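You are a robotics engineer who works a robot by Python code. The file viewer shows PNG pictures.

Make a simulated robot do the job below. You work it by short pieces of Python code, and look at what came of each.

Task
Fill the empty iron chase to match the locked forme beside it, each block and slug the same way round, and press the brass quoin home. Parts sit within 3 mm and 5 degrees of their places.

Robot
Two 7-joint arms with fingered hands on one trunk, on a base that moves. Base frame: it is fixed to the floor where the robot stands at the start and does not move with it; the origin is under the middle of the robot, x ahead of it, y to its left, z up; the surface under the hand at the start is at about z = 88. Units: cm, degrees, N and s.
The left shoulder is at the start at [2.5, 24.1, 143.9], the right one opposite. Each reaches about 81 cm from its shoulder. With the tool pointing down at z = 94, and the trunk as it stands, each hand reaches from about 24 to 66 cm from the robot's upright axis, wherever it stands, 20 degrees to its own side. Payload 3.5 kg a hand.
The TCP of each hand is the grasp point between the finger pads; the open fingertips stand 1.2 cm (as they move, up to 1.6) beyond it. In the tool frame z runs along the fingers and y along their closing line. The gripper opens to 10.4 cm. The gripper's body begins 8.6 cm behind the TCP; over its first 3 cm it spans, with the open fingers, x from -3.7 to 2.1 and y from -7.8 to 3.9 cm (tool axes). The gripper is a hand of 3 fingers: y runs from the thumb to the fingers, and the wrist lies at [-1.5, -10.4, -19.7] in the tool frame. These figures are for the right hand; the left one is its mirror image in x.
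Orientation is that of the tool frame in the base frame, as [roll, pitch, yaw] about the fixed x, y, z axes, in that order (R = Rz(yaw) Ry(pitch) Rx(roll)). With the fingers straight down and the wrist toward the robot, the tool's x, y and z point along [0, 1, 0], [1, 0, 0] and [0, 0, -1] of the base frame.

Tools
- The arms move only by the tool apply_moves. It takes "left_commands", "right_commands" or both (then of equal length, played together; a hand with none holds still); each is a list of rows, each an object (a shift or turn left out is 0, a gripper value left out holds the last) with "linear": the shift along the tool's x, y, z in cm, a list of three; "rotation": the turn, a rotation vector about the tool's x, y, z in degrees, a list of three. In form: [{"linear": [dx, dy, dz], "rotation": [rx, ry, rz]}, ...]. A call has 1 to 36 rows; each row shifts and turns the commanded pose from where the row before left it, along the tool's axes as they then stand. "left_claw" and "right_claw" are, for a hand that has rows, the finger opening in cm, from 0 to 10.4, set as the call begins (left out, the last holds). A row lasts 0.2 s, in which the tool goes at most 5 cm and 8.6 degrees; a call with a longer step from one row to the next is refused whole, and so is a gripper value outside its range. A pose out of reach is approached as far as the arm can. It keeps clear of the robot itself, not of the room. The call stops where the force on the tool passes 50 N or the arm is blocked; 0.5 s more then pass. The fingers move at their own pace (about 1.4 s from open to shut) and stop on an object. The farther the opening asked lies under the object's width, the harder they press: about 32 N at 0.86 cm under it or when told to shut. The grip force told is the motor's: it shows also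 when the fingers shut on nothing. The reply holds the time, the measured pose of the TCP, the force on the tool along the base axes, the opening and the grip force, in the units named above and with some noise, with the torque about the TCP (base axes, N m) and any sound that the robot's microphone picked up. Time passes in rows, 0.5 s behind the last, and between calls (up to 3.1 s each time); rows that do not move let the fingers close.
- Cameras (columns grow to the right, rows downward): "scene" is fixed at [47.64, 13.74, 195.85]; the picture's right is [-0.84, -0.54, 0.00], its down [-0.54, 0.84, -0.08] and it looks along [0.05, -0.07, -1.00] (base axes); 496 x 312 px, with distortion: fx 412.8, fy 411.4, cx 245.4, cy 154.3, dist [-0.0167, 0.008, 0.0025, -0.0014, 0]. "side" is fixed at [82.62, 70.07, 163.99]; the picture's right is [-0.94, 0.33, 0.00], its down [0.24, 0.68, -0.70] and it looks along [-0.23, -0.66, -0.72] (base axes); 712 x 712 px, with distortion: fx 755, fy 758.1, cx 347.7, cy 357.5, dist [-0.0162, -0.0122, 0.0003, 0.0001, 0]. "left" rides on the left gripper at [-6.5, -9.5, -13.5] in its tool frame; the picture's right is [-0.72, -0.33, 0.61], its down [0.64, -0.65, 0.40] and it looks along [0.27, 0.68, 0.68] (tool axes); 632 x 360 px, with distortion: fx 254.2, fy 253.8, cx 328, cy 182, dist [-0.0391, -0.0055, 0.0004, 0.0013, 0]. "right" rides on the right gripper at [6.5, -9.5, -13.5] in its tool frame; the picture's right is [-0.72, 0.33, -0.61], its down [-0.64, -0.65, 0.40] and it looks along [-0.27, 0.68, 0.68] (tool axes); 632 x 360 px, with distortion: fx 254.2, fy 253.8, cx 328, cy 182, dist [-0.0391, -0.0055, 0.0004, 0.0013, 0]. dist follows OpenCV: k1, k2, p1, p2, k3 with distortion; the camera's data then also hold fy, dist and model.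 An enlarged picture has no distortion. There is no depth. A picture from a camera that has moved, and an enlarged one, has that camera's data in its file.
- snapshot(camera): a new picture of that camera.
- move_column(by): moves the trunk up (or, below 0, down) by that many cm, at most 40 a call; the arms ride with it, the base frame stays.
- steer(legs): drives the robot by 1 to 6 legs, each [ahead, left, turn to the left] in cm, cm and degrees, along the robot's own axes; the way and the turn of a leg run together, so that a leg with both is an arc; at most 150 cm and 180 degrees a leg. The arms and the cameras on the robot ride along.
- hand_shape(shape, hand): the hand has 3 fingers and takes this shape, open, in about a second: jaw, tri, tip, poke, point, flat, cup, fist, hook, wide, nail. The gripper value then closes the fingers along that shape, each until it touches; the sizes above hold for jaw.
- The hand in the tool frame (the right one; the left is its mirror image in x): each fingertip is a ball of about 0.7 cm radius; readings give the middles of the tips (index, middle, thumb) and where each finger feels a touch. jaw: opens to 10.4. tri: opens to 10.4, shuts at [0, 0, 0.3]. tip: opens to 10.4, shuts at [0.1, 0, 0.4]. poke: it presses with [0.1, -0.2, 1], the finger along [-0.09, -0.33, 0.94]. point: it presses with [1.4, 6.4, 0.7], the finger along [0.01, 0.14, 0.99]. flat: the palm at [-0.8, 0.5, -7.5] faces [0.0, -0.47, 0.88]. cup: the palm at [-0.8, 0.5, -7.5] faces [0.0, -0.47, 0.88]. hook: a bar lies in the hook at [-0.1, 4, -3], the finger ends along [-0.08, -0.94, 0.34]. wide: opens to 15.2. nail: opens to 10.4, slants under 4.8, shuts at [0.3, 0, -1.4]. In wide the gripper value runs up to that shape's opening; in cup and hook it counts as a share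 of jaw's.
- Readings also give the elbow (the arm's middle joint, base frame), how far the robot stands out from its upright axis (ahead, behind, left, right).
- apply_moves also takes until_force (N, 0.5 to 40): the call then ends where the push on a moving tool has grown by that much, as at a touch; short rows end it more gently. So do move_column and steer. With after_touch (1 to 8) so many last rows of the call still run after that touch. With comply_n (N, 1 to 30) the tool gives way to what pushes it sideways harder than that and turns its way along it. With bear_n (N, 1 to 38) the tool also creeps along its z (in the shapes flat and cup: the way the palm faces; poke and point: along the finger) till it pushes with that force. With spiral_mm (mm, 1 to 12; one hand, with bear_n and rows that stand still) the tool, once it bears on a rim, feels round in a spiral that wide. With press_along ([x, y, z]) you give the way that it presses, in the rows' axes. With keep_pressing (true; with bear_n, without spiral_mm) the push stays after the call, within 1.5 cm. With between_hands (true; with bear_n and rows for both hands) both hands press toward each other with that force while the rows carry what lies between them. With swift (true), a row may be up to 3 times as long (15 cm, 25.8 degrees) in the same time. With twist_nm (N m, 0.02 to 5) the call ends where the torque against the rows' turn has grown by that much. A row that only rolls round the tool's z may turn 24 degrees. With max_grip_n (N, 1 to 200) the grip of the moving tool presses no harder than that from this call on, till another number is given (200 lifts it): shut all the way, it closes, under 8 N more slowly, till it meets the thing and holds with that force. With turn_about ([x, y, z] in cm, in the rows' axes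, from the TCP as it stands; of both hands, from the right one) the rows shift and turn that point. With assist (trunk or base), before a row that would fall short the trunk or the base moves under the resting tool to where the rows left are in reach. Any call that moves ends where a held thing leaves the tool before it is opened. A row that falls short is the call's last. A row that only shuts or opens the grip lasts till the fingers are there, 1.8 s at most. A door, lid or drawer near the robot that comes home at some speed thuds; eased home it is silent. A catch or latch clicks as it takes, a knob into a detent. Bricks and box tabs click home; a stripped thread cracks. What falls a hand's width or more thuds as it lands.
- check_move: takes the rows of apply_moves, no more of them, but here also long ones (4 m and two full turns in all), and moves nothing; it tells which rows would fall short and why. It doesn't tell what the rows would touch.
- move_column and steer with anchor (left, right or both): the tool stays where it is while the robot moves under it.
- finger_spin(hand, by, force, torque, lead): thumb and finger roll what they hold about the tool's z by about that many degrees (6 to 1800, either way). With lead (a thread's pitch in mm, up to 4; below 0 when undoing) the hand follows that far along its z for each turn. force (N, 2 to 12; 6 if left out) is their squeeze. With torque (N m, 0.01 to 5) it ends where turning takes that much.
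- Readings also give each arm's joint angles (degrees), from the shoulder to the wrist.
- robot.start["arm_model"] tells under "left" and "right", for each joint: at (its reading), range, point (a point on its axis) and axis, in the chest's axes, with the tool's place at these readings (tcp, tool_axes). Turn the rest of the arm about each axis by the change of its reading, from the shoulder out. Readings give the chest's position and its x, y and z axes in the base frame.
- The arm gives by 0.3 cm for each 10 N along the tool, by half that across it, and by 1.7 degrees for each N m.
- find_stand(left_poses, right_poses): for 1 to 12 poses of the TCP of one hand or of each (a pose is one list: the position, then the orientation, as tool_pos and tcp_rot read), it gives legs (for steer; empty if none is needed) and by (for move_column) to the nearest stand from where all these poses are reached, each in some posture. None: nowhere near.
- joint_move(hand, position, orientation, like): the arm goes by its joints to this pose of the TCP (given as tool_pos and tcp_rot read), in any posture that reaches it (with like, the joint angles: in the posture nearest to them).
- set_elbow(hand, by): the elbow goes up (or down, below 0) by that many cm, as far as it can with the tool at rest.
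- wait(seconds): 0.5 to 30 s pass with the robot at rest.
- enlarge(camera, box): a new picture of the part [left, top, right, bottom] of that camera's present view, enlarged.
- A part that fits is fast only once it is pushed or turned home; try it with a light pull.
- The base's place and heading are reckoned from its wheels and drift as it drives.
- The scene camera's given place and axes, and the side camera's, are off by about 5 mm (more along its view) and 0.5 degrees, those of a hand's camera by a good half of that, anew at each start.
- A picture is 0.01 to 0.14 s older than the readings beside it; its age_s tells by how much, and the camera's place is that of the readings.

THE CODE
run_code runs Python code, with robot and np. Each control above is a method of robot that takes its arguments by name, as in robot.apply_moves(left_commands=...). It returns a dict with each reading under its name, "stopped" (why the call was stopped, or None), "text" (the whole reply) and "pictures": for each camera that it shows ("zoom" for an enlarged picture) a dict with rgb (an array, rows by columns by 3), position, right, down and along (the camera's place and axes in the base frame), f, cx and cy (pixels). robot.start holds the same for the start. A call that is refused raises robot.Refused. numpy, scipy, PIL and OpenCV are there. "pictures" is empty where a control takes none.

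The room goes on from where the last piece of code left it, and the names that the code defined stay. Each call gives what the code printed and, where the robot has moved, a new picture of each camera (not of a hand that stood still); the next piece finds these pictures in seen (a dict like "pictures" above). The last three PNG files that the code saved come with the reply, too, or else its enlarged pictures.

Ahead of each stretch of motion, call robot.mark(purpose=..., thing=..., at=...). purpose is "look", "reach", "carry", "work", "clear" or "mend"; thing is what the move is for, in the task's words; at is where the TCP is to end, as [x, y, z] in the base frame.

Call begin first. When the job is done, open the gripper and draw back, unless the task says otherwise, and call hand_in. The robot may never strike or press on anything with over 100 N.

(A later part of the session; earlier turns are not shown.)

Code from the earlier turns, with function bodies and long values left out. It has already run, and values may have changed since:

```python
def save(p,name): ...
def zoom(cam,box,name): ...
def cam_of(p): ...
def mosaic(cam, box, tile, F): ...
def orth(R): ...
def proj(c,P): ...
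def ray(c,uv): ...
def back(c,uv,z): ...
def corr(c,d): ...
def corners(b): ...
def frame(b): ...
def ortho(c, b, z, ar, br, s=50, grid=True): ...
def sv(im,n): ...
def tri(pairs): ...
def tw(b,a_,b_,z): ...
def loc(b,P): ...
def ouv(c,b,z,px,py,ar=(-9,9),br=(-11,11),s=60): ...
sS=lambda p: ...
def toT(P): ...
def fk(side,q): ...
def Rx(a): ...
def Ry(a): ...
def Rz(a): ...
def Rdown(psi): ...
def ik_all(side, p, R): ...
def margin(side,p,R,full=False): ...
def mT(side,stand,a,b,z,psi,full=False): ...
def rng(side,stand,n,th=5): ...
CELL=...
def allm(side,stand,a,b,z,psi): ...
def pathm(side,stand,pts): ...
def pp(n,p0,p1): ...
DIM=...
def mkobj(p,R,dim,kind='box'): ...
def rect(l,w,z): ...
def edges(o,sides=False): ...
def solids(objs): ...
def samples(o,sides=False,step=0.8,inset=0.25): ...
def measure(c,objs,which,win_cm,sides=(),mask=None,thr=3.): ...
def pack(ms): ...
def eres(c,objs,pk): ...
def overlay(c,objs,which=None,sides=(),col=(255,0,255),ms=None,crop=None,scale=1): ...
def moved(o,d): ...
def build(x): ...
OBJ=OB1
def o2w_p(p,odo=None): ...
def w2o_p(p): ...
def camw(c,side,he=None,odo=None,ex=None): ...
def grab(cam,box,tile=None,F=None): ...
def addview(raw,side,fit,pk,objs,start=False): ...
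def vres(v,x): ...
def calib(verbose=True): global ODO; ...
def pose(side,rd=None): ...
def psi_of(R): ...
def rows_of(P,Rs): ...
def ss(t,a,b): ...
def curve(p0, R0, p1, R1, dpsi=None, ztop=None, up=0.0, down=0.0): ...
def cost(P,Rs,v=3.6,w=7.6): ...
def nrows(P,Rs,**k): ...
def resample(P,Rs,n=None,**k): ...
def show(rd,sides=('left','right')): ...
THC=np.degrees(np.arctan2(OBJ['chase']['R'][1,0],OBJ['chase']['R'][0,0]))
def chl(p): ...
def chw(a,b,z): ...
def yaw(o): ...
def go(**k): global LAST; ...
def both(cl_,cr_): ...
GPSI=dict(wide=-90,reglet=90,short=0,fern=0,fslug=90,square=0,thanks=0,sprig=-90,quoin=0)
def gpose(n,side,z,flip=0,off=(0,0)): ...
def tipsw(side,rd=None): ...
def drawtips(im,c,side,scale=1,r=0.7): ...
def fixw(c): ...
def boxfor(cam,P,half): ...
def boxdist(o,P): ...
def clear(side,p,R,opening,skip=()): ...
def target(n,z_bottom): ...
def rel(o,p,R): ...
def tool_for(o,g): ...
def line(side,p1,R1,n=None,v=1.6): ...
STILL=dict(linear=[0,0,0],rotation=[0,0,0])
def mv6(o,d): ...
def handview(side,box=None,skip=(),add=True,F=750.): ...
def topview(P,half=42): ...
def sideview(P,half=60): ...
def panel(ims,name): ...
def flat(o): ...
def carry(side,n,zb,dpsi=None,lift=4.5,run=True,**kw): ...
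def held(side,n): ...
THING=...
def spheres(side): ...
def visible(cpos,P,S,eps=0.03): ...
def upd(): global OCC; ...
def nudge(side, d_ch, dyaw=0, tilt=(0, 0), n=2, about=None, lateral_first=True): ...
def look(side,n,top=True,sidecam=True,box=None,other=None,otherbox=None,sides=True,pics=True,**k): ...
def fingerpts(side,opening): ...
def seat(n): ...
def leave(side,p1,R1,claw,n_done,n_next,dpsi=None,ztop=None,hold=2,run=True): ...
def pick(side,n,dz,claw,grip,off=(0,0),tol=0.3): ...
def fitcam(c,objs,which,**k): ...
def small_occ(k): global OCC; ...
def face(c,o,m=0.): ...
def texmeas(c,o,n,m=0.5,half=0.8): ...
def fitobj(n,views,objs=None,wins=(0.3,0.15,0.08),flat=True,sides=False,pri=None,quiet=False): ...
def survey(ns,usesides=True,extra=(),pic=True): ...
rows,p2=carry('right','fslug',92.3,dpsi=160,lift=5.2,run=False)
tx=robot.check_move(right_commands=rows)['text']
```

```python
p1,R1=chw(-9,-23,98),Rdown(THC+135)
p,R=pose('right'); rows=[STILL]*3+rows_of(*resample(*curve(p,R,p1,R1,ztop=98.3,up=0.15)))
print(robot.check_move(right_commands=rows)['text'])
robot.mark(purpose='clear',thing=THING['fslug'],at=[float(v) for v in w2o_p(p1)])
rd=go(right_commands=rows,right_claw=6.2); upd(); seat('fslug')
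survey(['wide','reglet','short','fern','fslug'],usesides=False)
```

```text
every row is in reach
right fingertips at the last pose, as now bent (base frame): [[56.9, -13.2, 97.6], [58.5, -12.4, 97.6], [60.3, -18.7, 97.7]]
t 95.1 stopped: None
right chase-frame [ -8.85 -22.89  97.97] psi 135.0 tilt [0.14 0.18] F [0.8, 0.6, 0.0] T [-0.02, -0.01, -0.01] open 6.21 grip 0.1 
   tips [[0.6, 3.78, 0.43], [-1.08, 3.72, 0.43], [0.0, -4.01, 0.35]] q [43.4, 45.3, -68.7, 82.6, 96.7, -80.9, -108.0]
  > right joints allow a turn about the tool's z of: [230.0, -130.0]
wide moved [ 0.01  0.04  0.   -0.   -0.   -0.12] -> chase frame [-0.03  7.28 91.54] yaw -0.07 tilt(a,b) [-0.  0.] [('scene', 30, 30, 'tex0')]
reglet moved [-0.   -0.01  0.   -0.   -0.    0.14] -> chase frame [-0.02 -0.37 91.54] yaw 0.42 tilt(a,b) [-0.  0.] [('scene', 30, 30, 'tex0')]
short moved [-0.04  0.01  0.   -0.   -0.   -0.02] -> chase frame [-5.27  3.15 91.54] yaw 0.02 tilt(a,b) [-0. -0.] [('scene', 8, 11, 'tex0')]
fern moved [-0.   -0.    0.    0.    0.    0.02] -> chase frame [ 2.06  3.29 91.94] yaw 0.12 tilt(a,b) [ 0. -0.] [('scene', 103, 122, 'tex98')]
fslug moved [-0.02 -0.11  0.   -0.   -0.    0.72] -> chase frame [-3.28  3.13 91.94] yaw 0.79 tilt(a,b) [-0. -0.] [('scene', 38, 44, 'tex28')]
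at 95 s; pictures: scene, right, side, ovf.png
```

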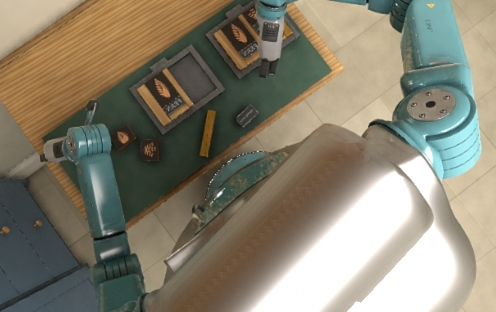

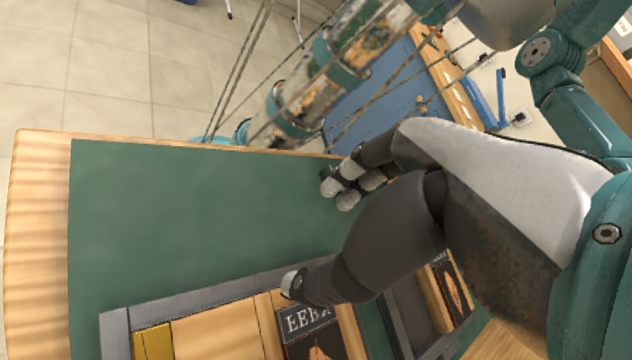

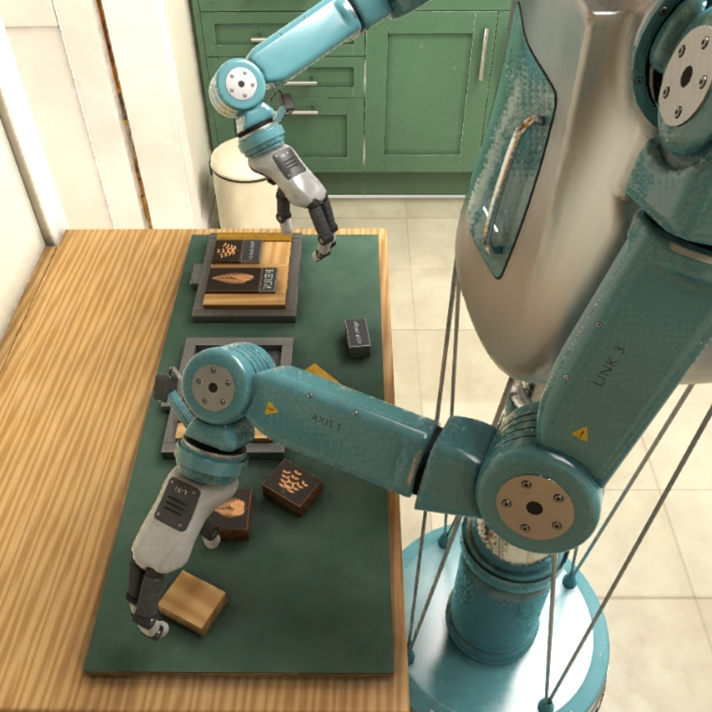

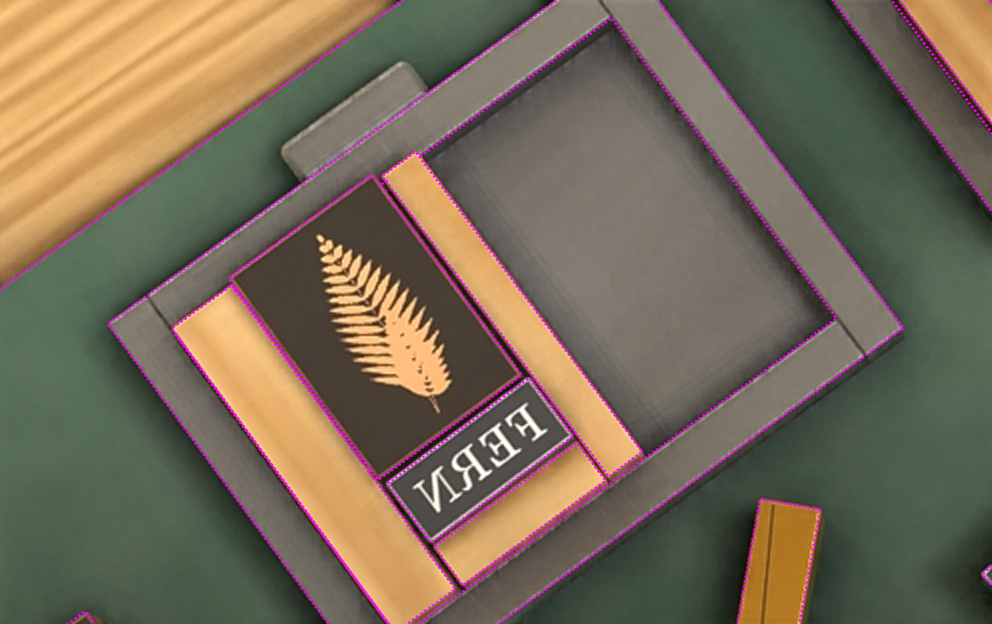

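```python
ok=pick('left','square',0.0,5.8,14,tol=0.45)
if ok: V=look('left','square',top=False,pri=[.3,.3,.1,2,2,5],box=[240,100,560,360],wins=(0.4,0.2,0.1,0.08))
```

```text
room {'square': 0.6}
t 97.1 stopped: None
left chase-frame [ 1.01 28.97 91.19] psi 62.8 tilt [ 0.35 -0.08] F [-1.2, -0.6, 0.4] T [-0.01, -0.02, 0.04] open 5.84 grip 0.1 
   tips [[-0.6, 3.66, 0.4], [1.09, 3.59, 0.41], [0.0, -3.68, 0.35]] q [12.9, 12.4, -26.1, 80.6, -20.9, -84.2, 88.8]
  > left joints allow a turn about the tool's z of: [100.0, -70.0]
err [-0.01 -0.02  0.05]
t 98.7 stopped: None
left chase-frame [ 0.99 28.99 91.18] psi 62.8 tilt [ 0.28 -0.01] F [-0.4, 0.5, 0.8] T [0.01, -0.02, -0.01] open 3.99 grip 14.2 
   tips [[-0.59, 2.55, 0.43], [1.09, 2.63, 0.38], [0.02, -2.83, 0.34]] q [12.9, 12.4, -26.1, 80.6, -20.9, -84.2, 88.8]
  > left_mean force: [0.02, -0.02, -0.15]
  > left_touch: [[-0.61, 2.06, 0.4], [1.1, 2.1, 0.34], [0.03, -2.3, 0.31]]
  > right_mean force: [-0.06, 0.03, 0.25]
  > left joints allow a turn about the tool's z of: [100.0, -70.0]
left 6 (817, 1022, 3)
left fit [ 0.05 -0.05 -0.02  0.13 -0.06 -0.33] 8 med 0.006 inl 1.0
square moved [-0.07 -0.01  0.1  -0.55 -1.82  0.93] -> chase frame [ 0.77 29.05 91.24] yaw 63.83 tilt(a,b) [-1.9  -0.13] [('left', 17, 21, 'tex0'), ('side', 19, 19, 'tex0')]
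in hand [ 0.22 -0.05 -0.06]
at 99 s; pictures: scene, left, side, ovl.png, ovf.png
```

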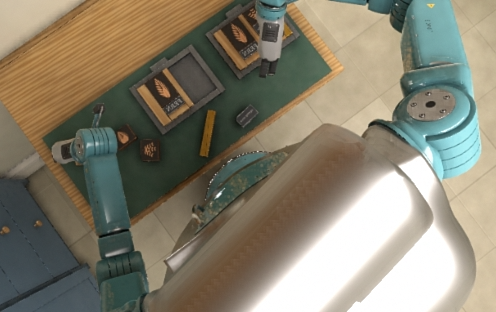

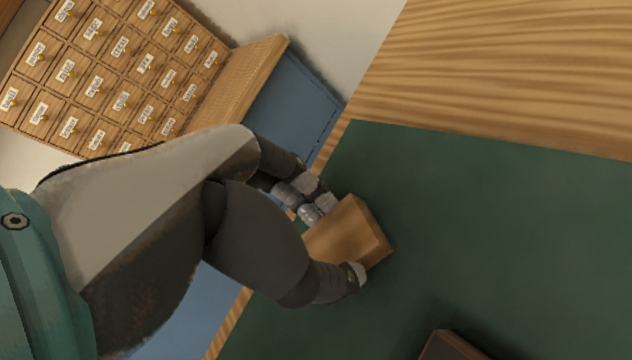

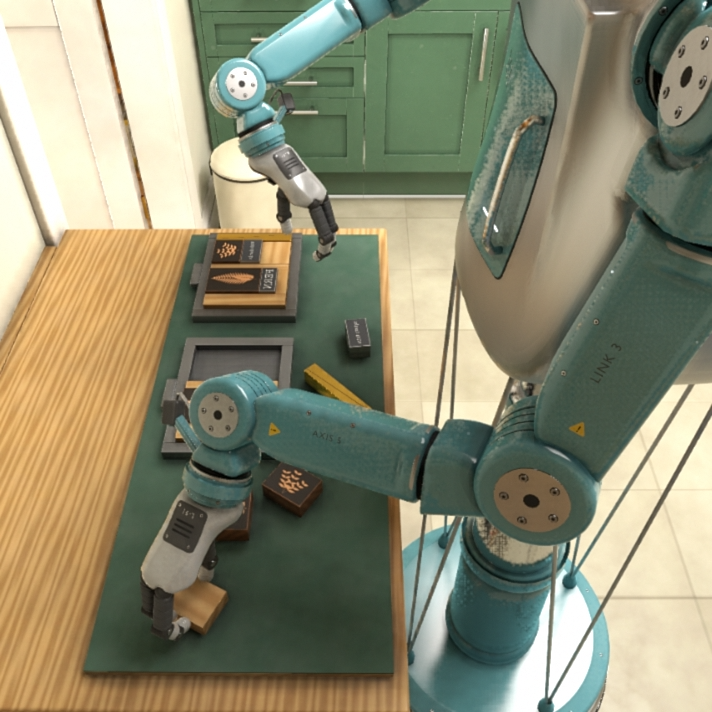

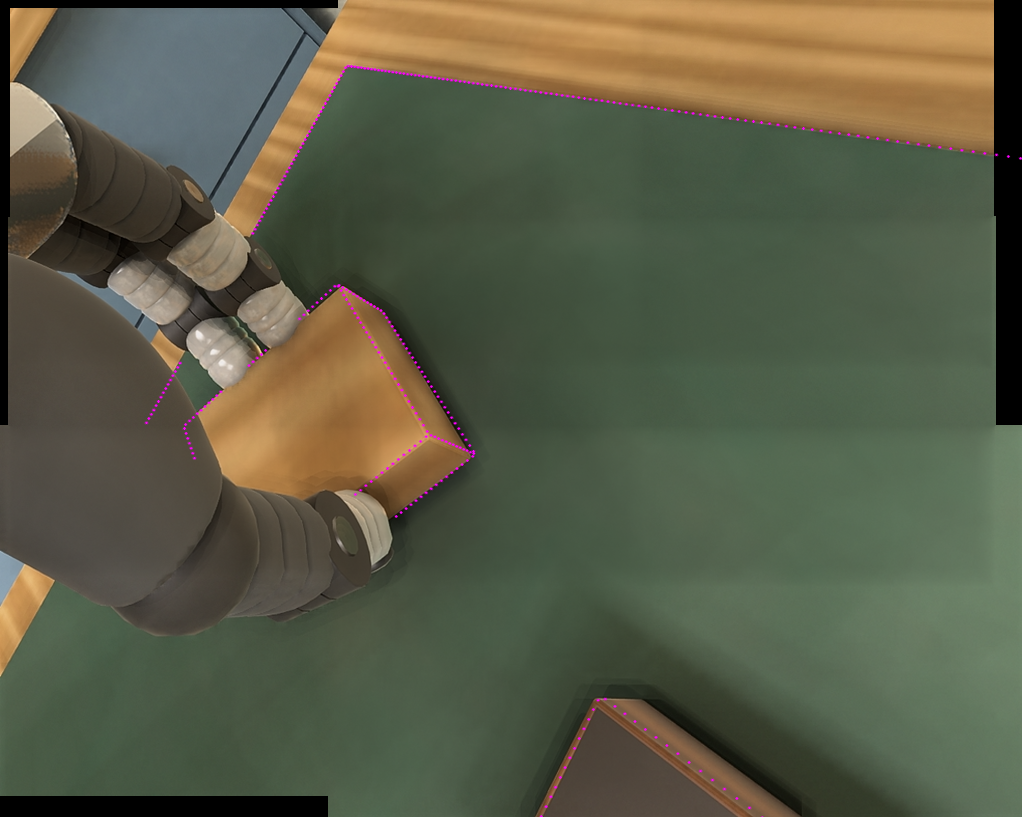

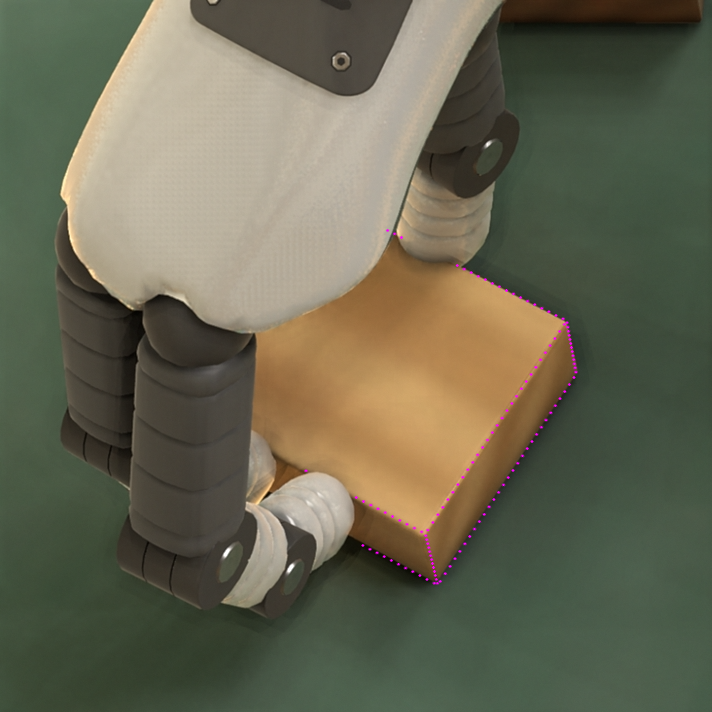

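```python
CELL['square']=(-3.4,-4.2)
rows,p2=carry('left','square',91.9,lift=5,run=False); tx=robot.check_move(left_commands=rows)['text']; print(len(rows),tx)
if tx.startswith('every row'):
    rd=carry('left','square',91.9,lift=5)
    V=look('left','square',box=[240,40,560,360],wins=(0.4,0.2,0.1,0.08))
```

```text
18 every row is in reach
left fingertips at the last pose, as now bent (base frame): [[72.8, -1.7, 93.6], [73.4, -0.1, 93.6], [67.9, 0.8, 93.7]]
t 102.9 stopped: None
left chase-frame [-3.2  -4.39 93.8 ] psi -1.0 tilt [-0.33 -0.3 ] F [-0.1, -0.6, -0.4] T [-0.01, -0.01, 0.01] open 3.87 grip 14.1 
   tips [[-0.59, 2.55, 0.43], [1.09, 2.63, 0.38], [0.02, -2.83, 0.34]] q [22.7, -1.6, -64.0, 78.5, -14.2, -72.9, 66.4]
  > left_touch: [[-0.55, 2.07, 0.36], [1.14, 2.1, 0.36], [0.06, -2.35, 0.26]]
  > left joints allow a turn about the tool's z of: [120.0, -10.0]
err [ 0.16 -0.02 -0.04]
left 6 (1009, 1022, 3)
left fit [-0.07 -0.03 -0.02  0.01 -0.1  -0.06] 197 med 0.016 inl 0.99
square moved [ 0.07  0.11 -0.01  1.37  0.54 -0.57] -> chase frame [-3.21 -4.04 93.85] yaw -0.54 tilt(a,b) [0.44 0.74] [('left', 19, 22, 'tex0'), ('scene', 0, 0, 'tex0'), ('side', 26, 26, 'tex0')]
in hand [ 0.35 -0.02 -0.05]
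at 103 s; pictures: scene, left, side, ovl.png, ovf.png
```

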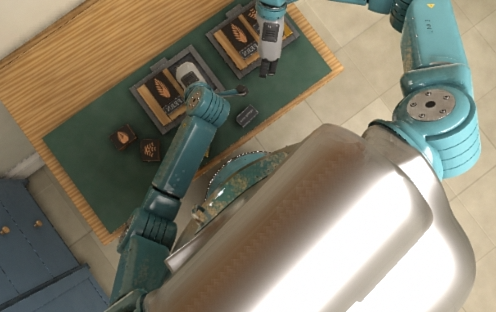

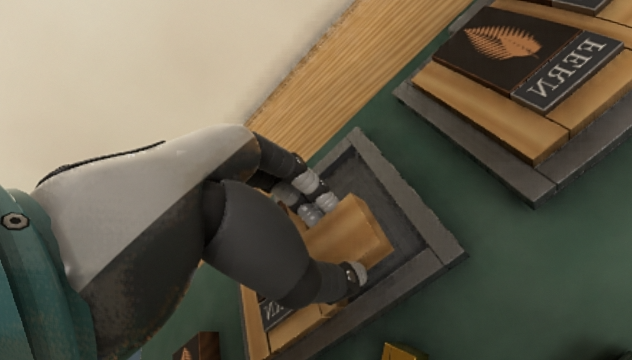

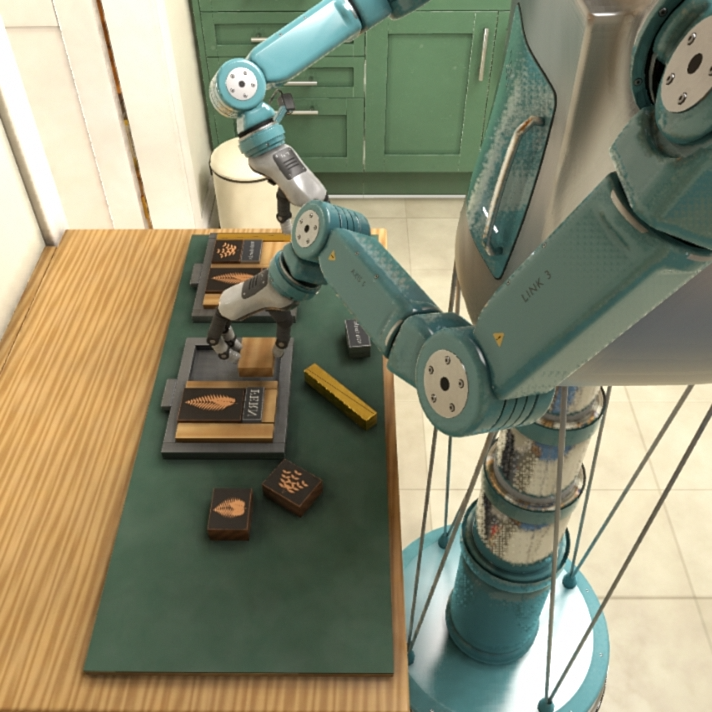

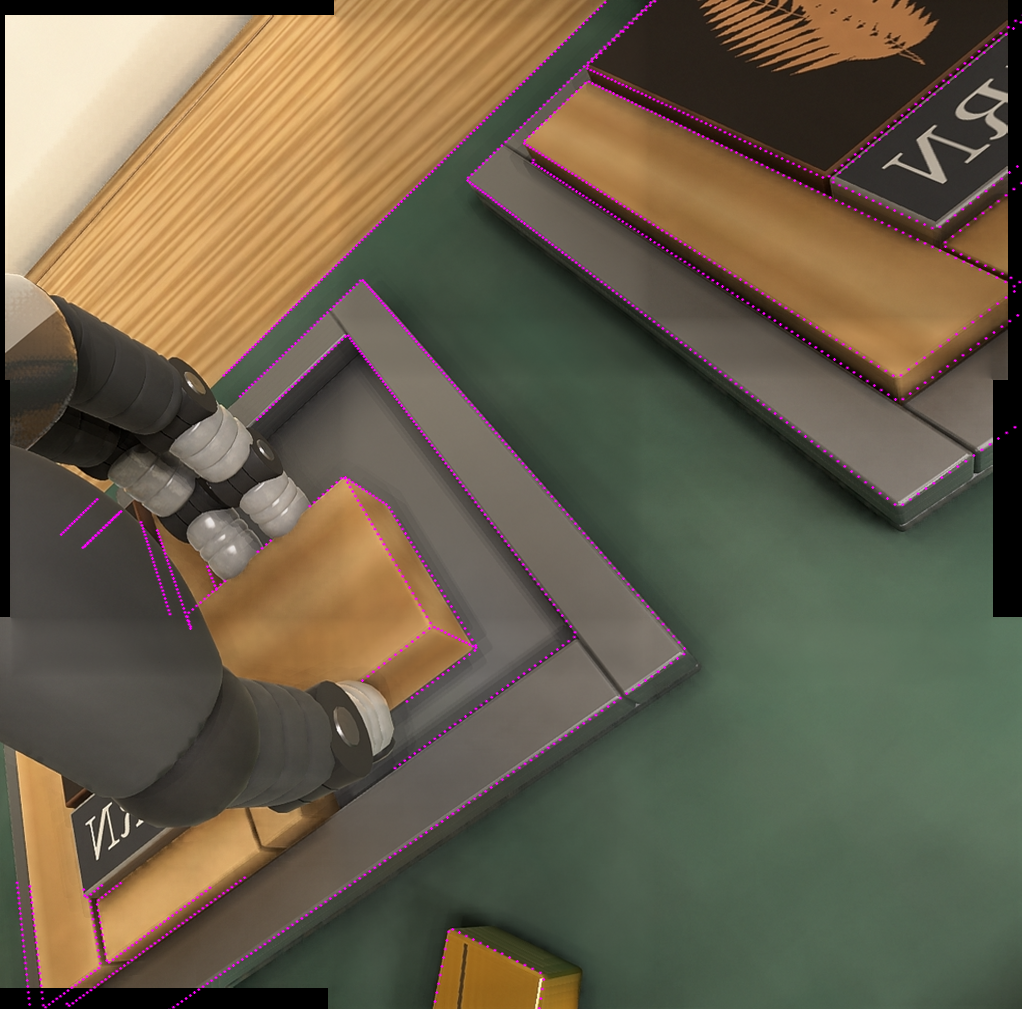

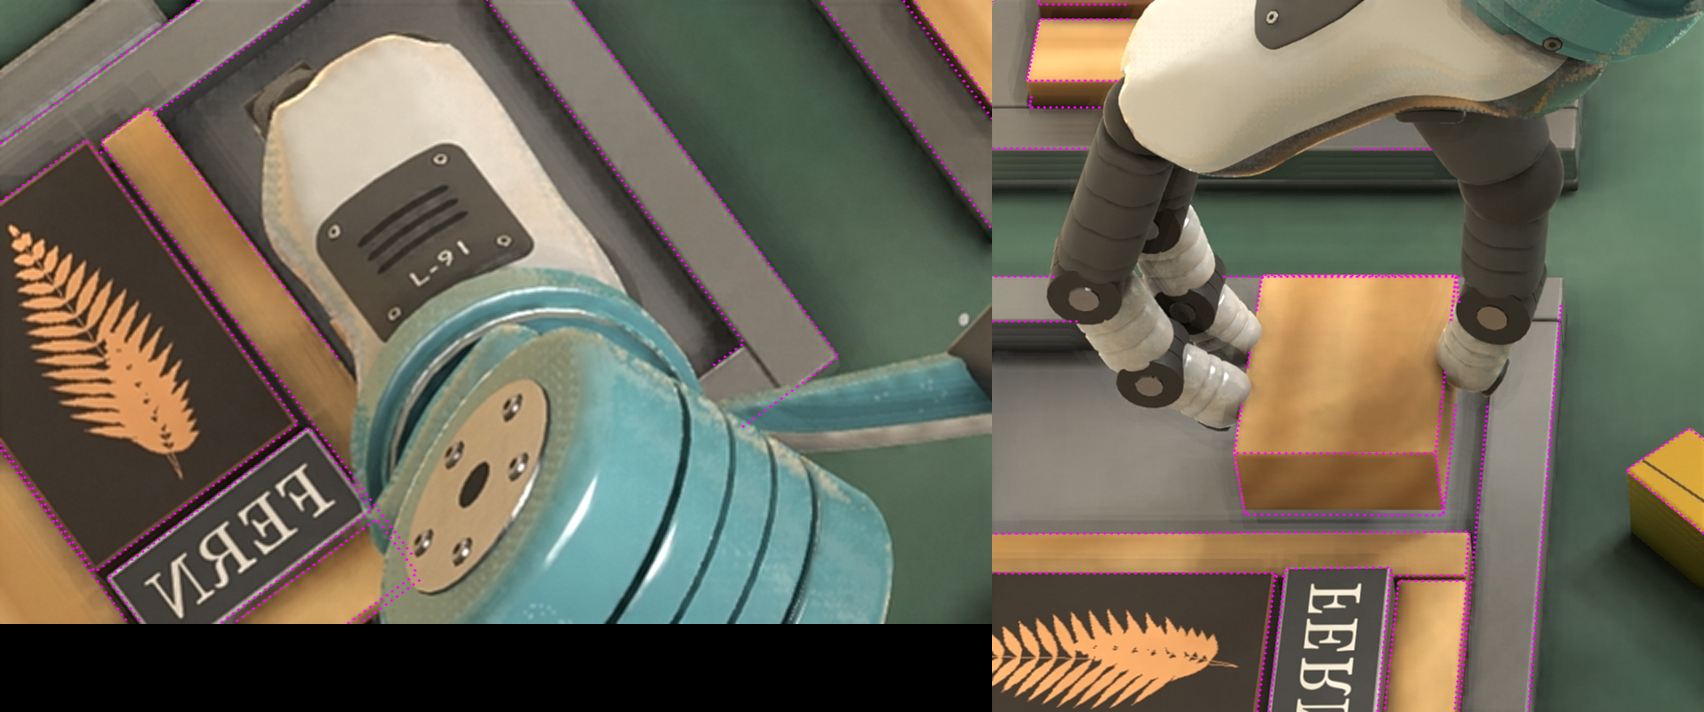

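```python
rows=nudge('left',[-0.25,0.0,-1.78],dyaw=0.4,n=5,about=OBJ['square']['p'])+nudge('left',[-0.38,0.42,-0.08],n=3,lateral_first=False)
rd=go(left_commands=rows,until_force=4.5); held('left','square'); print('predicted',chl(OBJ['square']['p']))
OBJ['reglet']=mv6(OBJ['reglet'],np.r_[OBJ['chase']['R']@np.array([0,.08,0]),0,0,-0.7])
V=look('left','square',box=[240,40,560,360],sides=False,pri=[.3,.3,.15,1,1,2])
for n in ('reglet','fslug','short','fern','wide'): OBJ[n]=fitobj(n,V[1:],flat=False,wins=(0.2,0.1,0.08),pri=[.3,.3,.002,.02,.02,3])
panel([overlay(c,OBJ,scale=2 if c['name']=='scene' else 1) for c in V[1:]],'ovf.png')
```

```text
t 104.9 stopped: None
left chase-frame [-3.77 -4.01 92.  ] psi -0.4 tilt [-0.2  -0.25] F [2.5, -1.7, -0.9] T [-0.04, -0.05, 0.0] open 3.88 grip 13.7 
   tips [[-0.59, 2.55, 0.43], [1.09, 2.63, 0.38], [-0.12, -2.8, 0.35]] q [24.3, -0.2, -69.0, 76.1, -13.0, -71.2, 72.3]
  > left_touch: [[-0.57, 2.18, 0.42], [1.07, 2.22, 0.43], [-0.17, -2.34, 0.28]]
  > left joints allow a turn about the tool's z of: [70.0, -10.0]
predicted [-3.78 -3.66 92.05]
left 6 (1009, 1022, 3)
left fit [-0.17 -0.12 -0.07  0.2  -0.03 -0.18] 182 med 0.017 inl 0.96
square moved [-0.03 -0.04 -0.07 -1.49  0.42 -0.03] -> chase frame [-3.79 -3.71 91.98] yaw 0.02 tilt(a,b) [0.22 2.19] [('left', 9, 9, 'tex0'), ('scene', 0, 0, 'tex0'), ('side', 15, 15, 'tex0')]
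in hand [ 0.3  -0.03  0.02]
reglet moved [-0.02 -0.    0.   -0.    0.    0.11] -> chase frame [-0.04 -0.3  91.54] yaw -0.17 tilt(a,b) [0. 0.] [('scene', 20, 21, 'tex0'), ('side', 14, 14, 'tex0')]
fslug moved [-0.    0.02  0.    0.   -0.   -0.18] -> chase frame [-3.28  3.15 91.94] yaw 0.61 tilt(a,b) [-0. -0.] [('scene', 43, 44, 'tex28'), ('side', 30, 44, 'tex28')]
short moved [-0.    0.01  0.   -0.    0.   -0.18] -> chase frame [-5.28  3.16 91.54] yaw -0.16 tilt(a,b) [0. 0.] [('scene', 7, 7, 'tex0'), ('side', 11, 13, 'tex0')]
fern moved [-0.02 -0.    0.04  0.    0.   -0.02] -> chase frame [ 2.04  3.28 91.98] yaw 0.09 tilt(a,b) [ 0. -0.] [('scene', 110, 118, 'tex98'), ('side', 73, 85, 'tex68')]
wide moved [ 0.    0.01 -0.   -0.   -0.    2.9 ] -> chase frame [-0.03  7.3  91.54] yaw 2.83 tilt(a,b) [-0. -0.] [('scene', 4, 6, 'tex0'), ('side', 1, 1, 'tex0')]
at 105 s; pictures: scene, left, side, ovl.png, ovf.png
```

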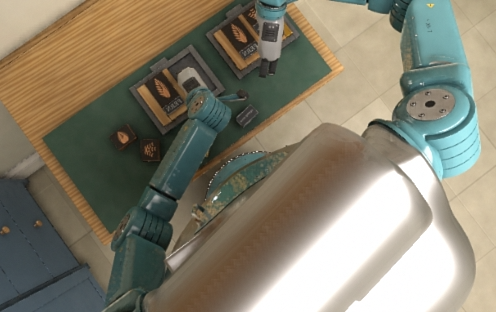

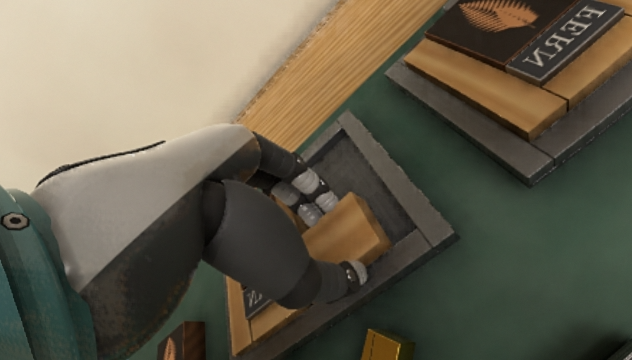

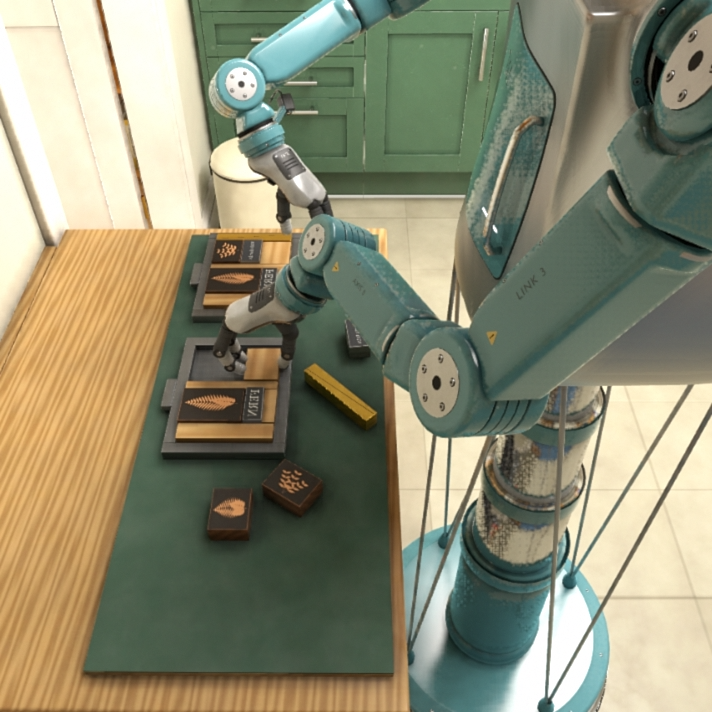

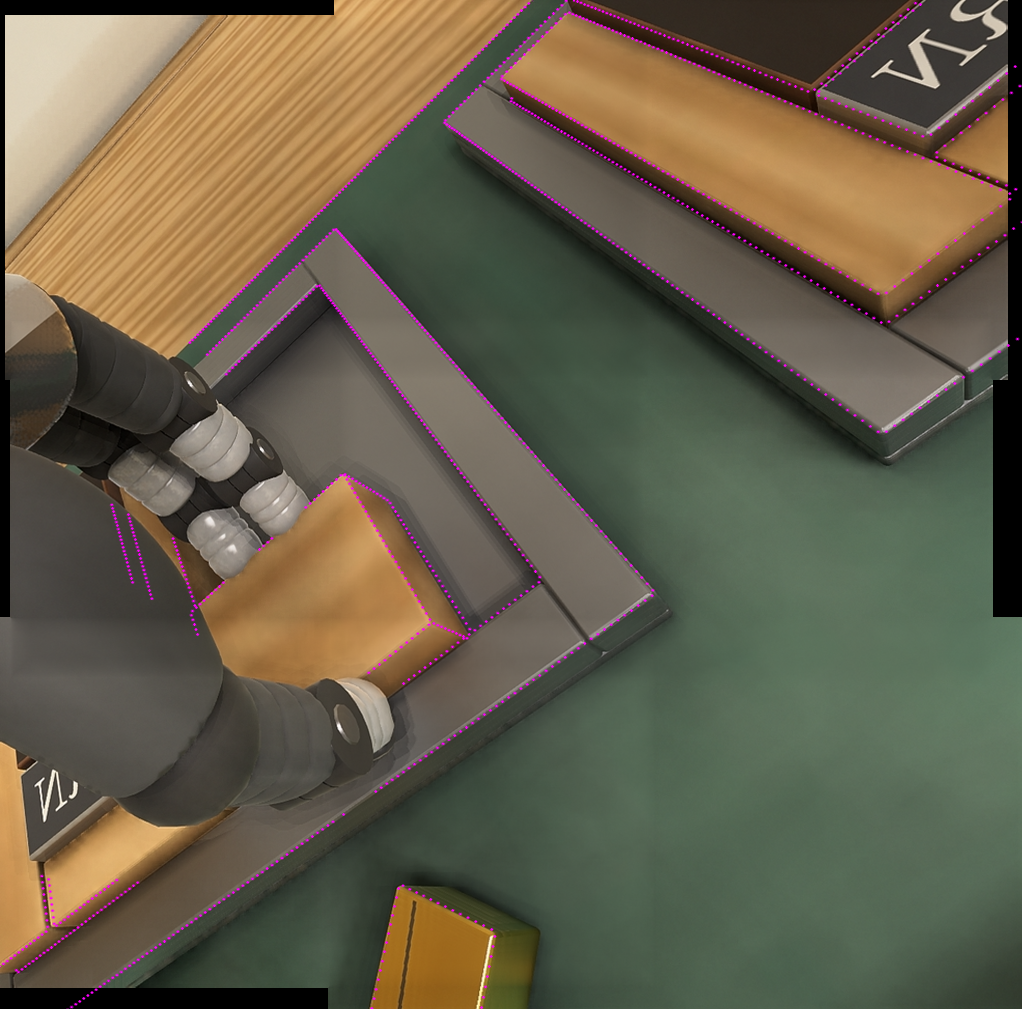

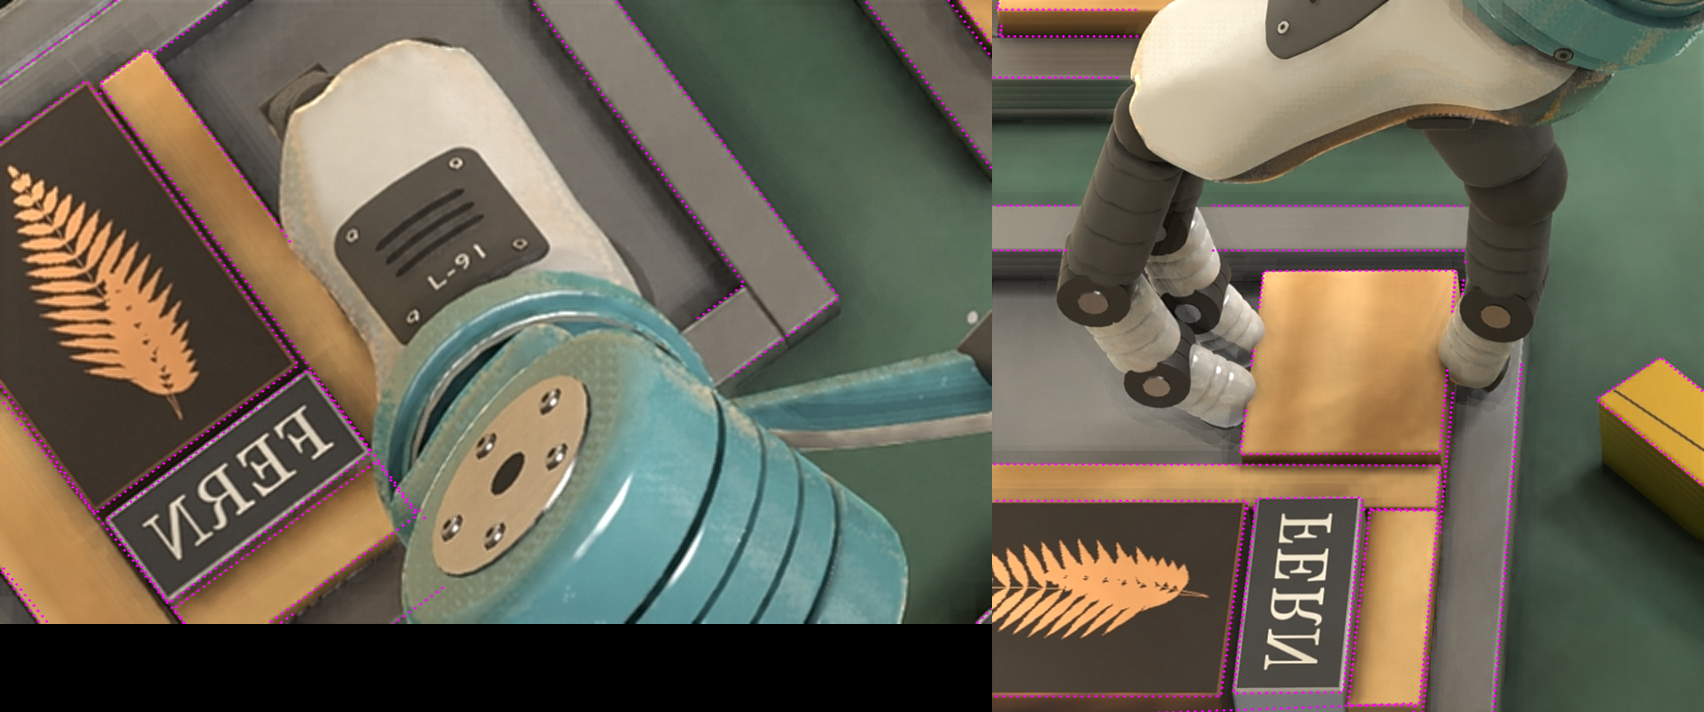

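```python
OBJ['wide']=mkobj(chw(-0.03,7.28,91.54),OBJ['chase']['R'],DIM['wide'])
for n in ('reglet','fslug','short','fern'): seat(n)
rd=go(left_commands=nudge('left',[0.07,0.2,-0.08],n=2,lateral_first=False),until_force=6); held('left','square'); print('predicted',chl(OBJ['square']['p']))
V=look('left','square',box=[240,40,560,360],sides=False,pri=[.3,.3,.15,1,1,2])
for n in ('reglet','fslug','short'): OBJ[n]=fitobj(n,V[1:],flat=False,wins=(0.2,0.1,0.08),pri=[.3,.3,.002,.02,.02,3]); seat(n)
panel([overlay(c,OBJ,scale=2 if c['name']=='scene' else 1) for c in V[1:]],'ovf.png')
```

```text
t 105.7 stopped: None
left chase-frame [-3.73 -3.83 91.89] psi -0.5 tilt [-0.29 -0.21] F [0.3, -2.5, 0.7] T [0.0, -0.04, -0.06] open 3.77 grip 14.3 
   tips [[-0.59, 2.55, 0.43], [0.99, 2.67, 0.39], [-0.12, -2.8, 0.35]] q [24.3, 0.1, -68.9, 76.1, -12.9, -70.9, 72.2]
  > left_touch: [[-0.65, 2.04, 0.47], [0.93, 2.05, 0.44], [-0.09, -2.25, 0.3]]
  > left joints allow a turn about the tool's z of: [70.0, -10.0]
predicted [-3.75 -3.54 91.87]
left 6 (1009, 1022, 3)
left fit [-0.03  0.09  0.03  0.15 -0.08 -0.12] 170 med 0.014 inl 0.97
square moved [-0.07  0.    0.01  0.32 -0.5  -0.03] -> chase frame [-3.82 -3.56 91.88] yaw -0.11 tilt(a,b) [-0.03  1.73] [('left', 10, 10, 'tex0'), ('scene', 0, 0, 'tex0'), ('side', 16, 17, 'tex0')]
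in hand [ 0.27 -0.1   0.01]
reglet moved [ 0.04  0.14 -0.    0.   -0.   -0.21] -> chase frame [-0.06 -0.15 91.54] yaw -0.38 tilt(a,b) [ 0. -0.] [('scene', 17, 17, 'tex0'), ('side', 14, 14, 'tex0')]
fslug moved [ 0.05  0.15  0.   -0.   -0.   -0.5 ] -> chase frame [-3.29  3.31 91.94] yaw 0.12 tilt(a,b) [-0. -0.] [('scene', 41, 44, 'tex28'), ('side', 30, 44, 'tex28')]
short moved [ 0.06  0.18  0.   -0.    0.   -0.17] -> chase frame [-5.28  3.35 91.54] yaw -0.33 tilt(a,b) [0. 0.] [('scene', 4, 5, 'tex0'), ('side', 11, 13, 'tex0')]
at 106 s; pictures: scene, side, ovl.png, ovf.png
```

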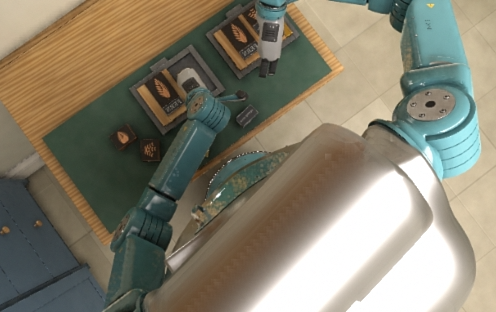

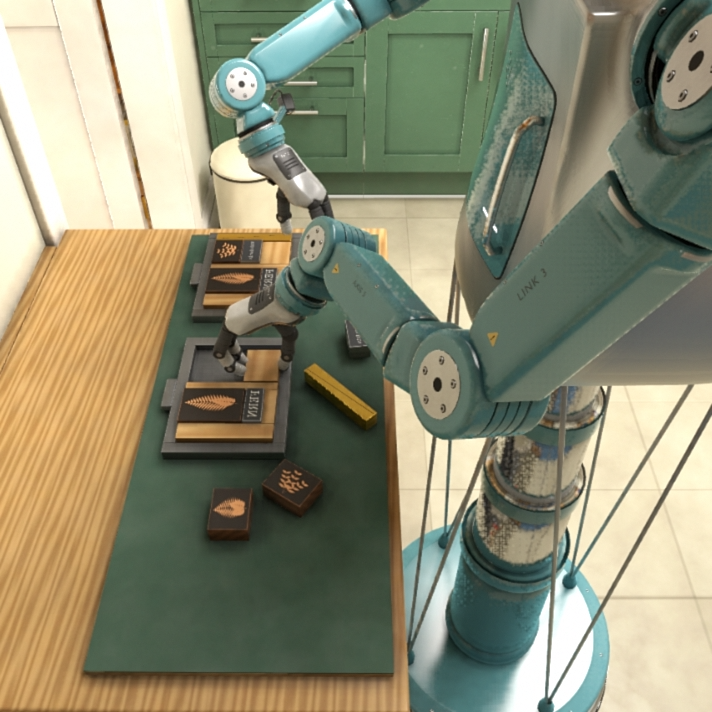

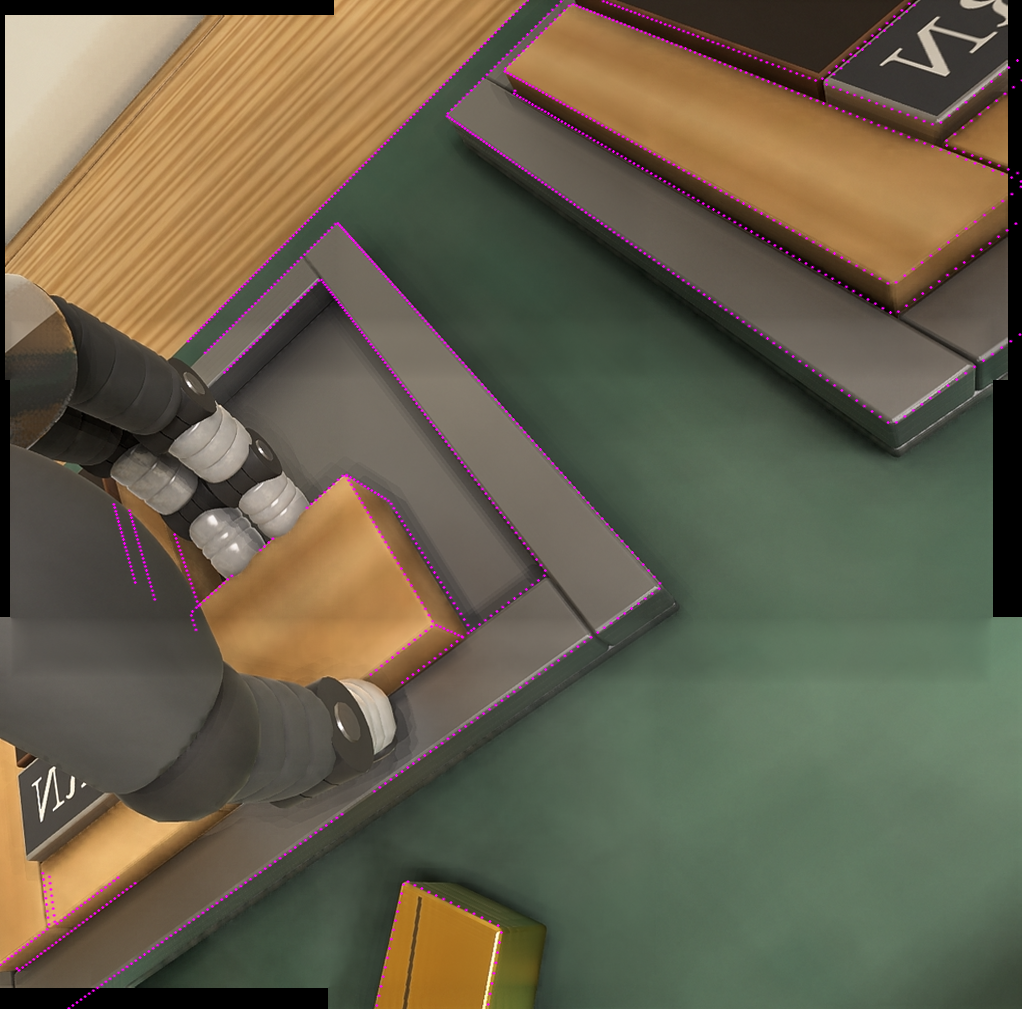

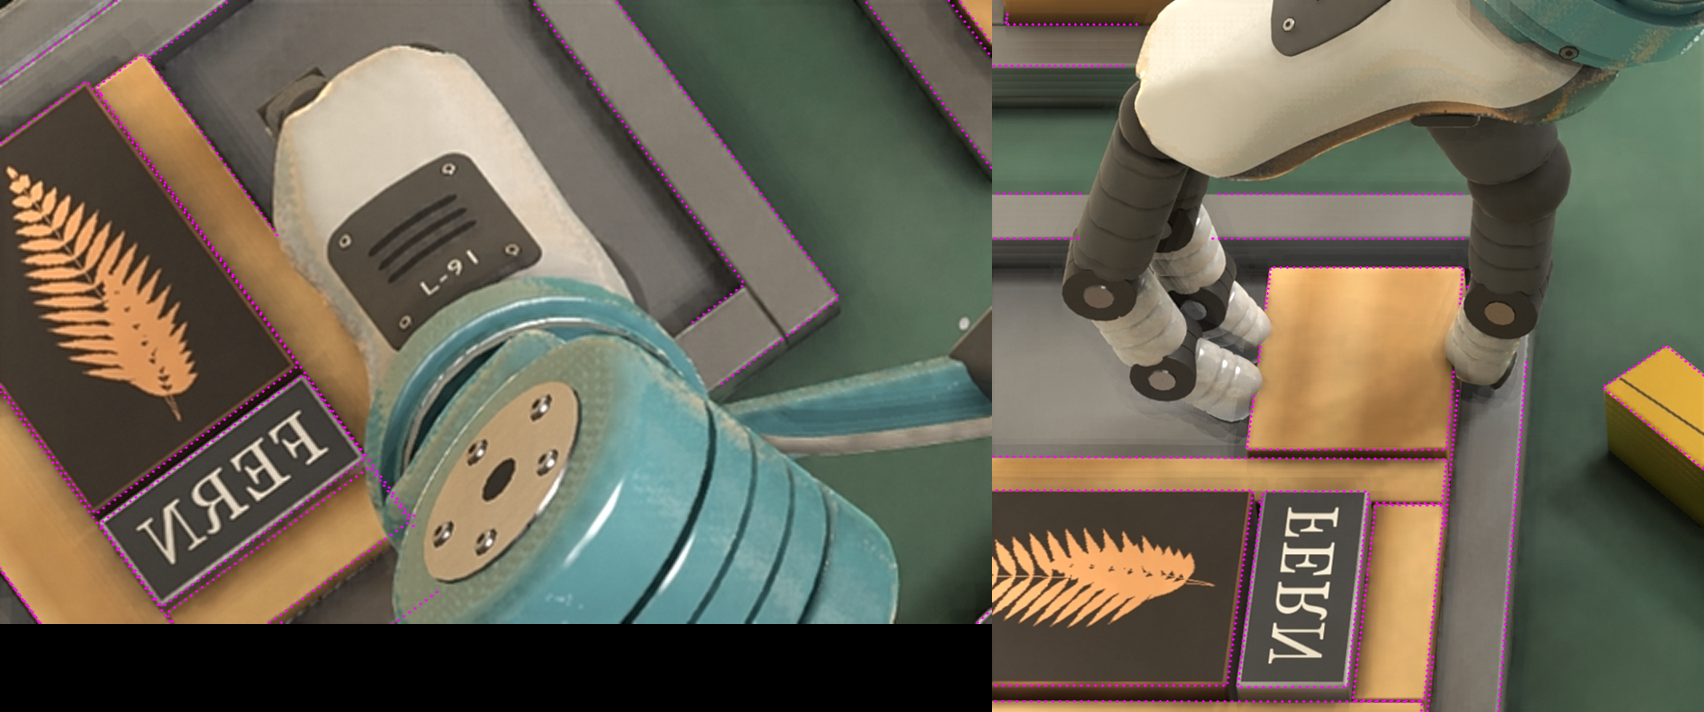

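```python
GPSI['sprig']=0; seat('square')
p1,R1=gpose('sprig','left',95.3); print(psi_of(R1)-THC, clear('left',gpose('sprig','left',OBJ['sprig']['p'][2]-0.1)[0],R1,5.8))
rows=leave('left',p1,R1,5.8,'square','sprig',dpsi=-123,run=False); tx=robot.check_move(left_commands=rows)['text']; print(len(rows),tx)
if tx.startswith('every row'):
    rd=leave('left',p1,R1,5.8,'square','sprig',dpsi=-123); upd()
    survey(['wide','reglet','short','fern','fslug','square'],usesides=False)
```

```text
-124.01407760479549 {'sprig': 0.6}
23 every row is in reach
left fingertips at the last pose, as now bent (base frame): [[69.3, 19.0, 95.1], [70.2, 17.7, 95.1], [73.9, 21.8, 95.2]]
t 111.5 stopped: None
left chase-frame [-9.12 15.08 95.38] psi -124.1 tilt [-0.2  0.1] F [0.2, -0.8, -1.1] T [0.01, 0.01, 0.01] open 5.86 grip 0.0 
   tips [[-0.6, 3.62, 0.42], [1.14, 3.58, 0.34], [-0.02, -3.69, 0.27]] q [53.9, 36.6, -90.6, 82.6, 103.3, -59.3, -91.9]
  > left joints allow a turn about the tool's z of: [140.0, -200.0]
err [-0.15  0.13  0.08]
wide moved [ 0.    0.02  0.   -0.   -0.   -0.27] -> chase frame [-0.03  7.3  91.54] yaw -0.27 tilt(a,b) [-0. -0.] [('scene', 27, 30, 'tex0')]
reglet moved [ 0.02  0.02  0.   -0.   -0.   -0.14] -> chase frame [-0.04 -0.13 91.54] yaw -0.52 tilt(a,b) [-0. -0.] [('scene', 25, 30, 'tex0')]
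short moved [ 0.04  0.05  0.   -0.   -0.    0.29] -> chase frame [-5.27  3.4  91.54] yaw -0.04 tilt(a,b) [-0. -0.] [('scene', 8, 14, 'tex0')]
fern moved [ 0.04  0.05  0.    0.    0.   -0.1 ] -> chase frame [ 2.06  3.35 91.94] yaw -0.00 tilt(a,b) [0. 0.] [('scene', 107, 128, 'tex98')]
fslug moved [ 0.01  0.02  0.   -0.   -0.    0.04] -> chase frame [-3.28  3.34 91.94] yaw 0.16 tilt(a,b) [-0.  0.] [('scene', 34, 44, 'tex28')]
square moved [ 0.02 -0.02  0.   -0.   -0.    0.14] -> chase frame [-3.8  -3.57 91.54] yaw 0.03 tilt(a,b) [-0.  0.] [('scene', 17, 22, 'tex0')]
at 112 s; pictures: scene, left, side, ovf.png
```

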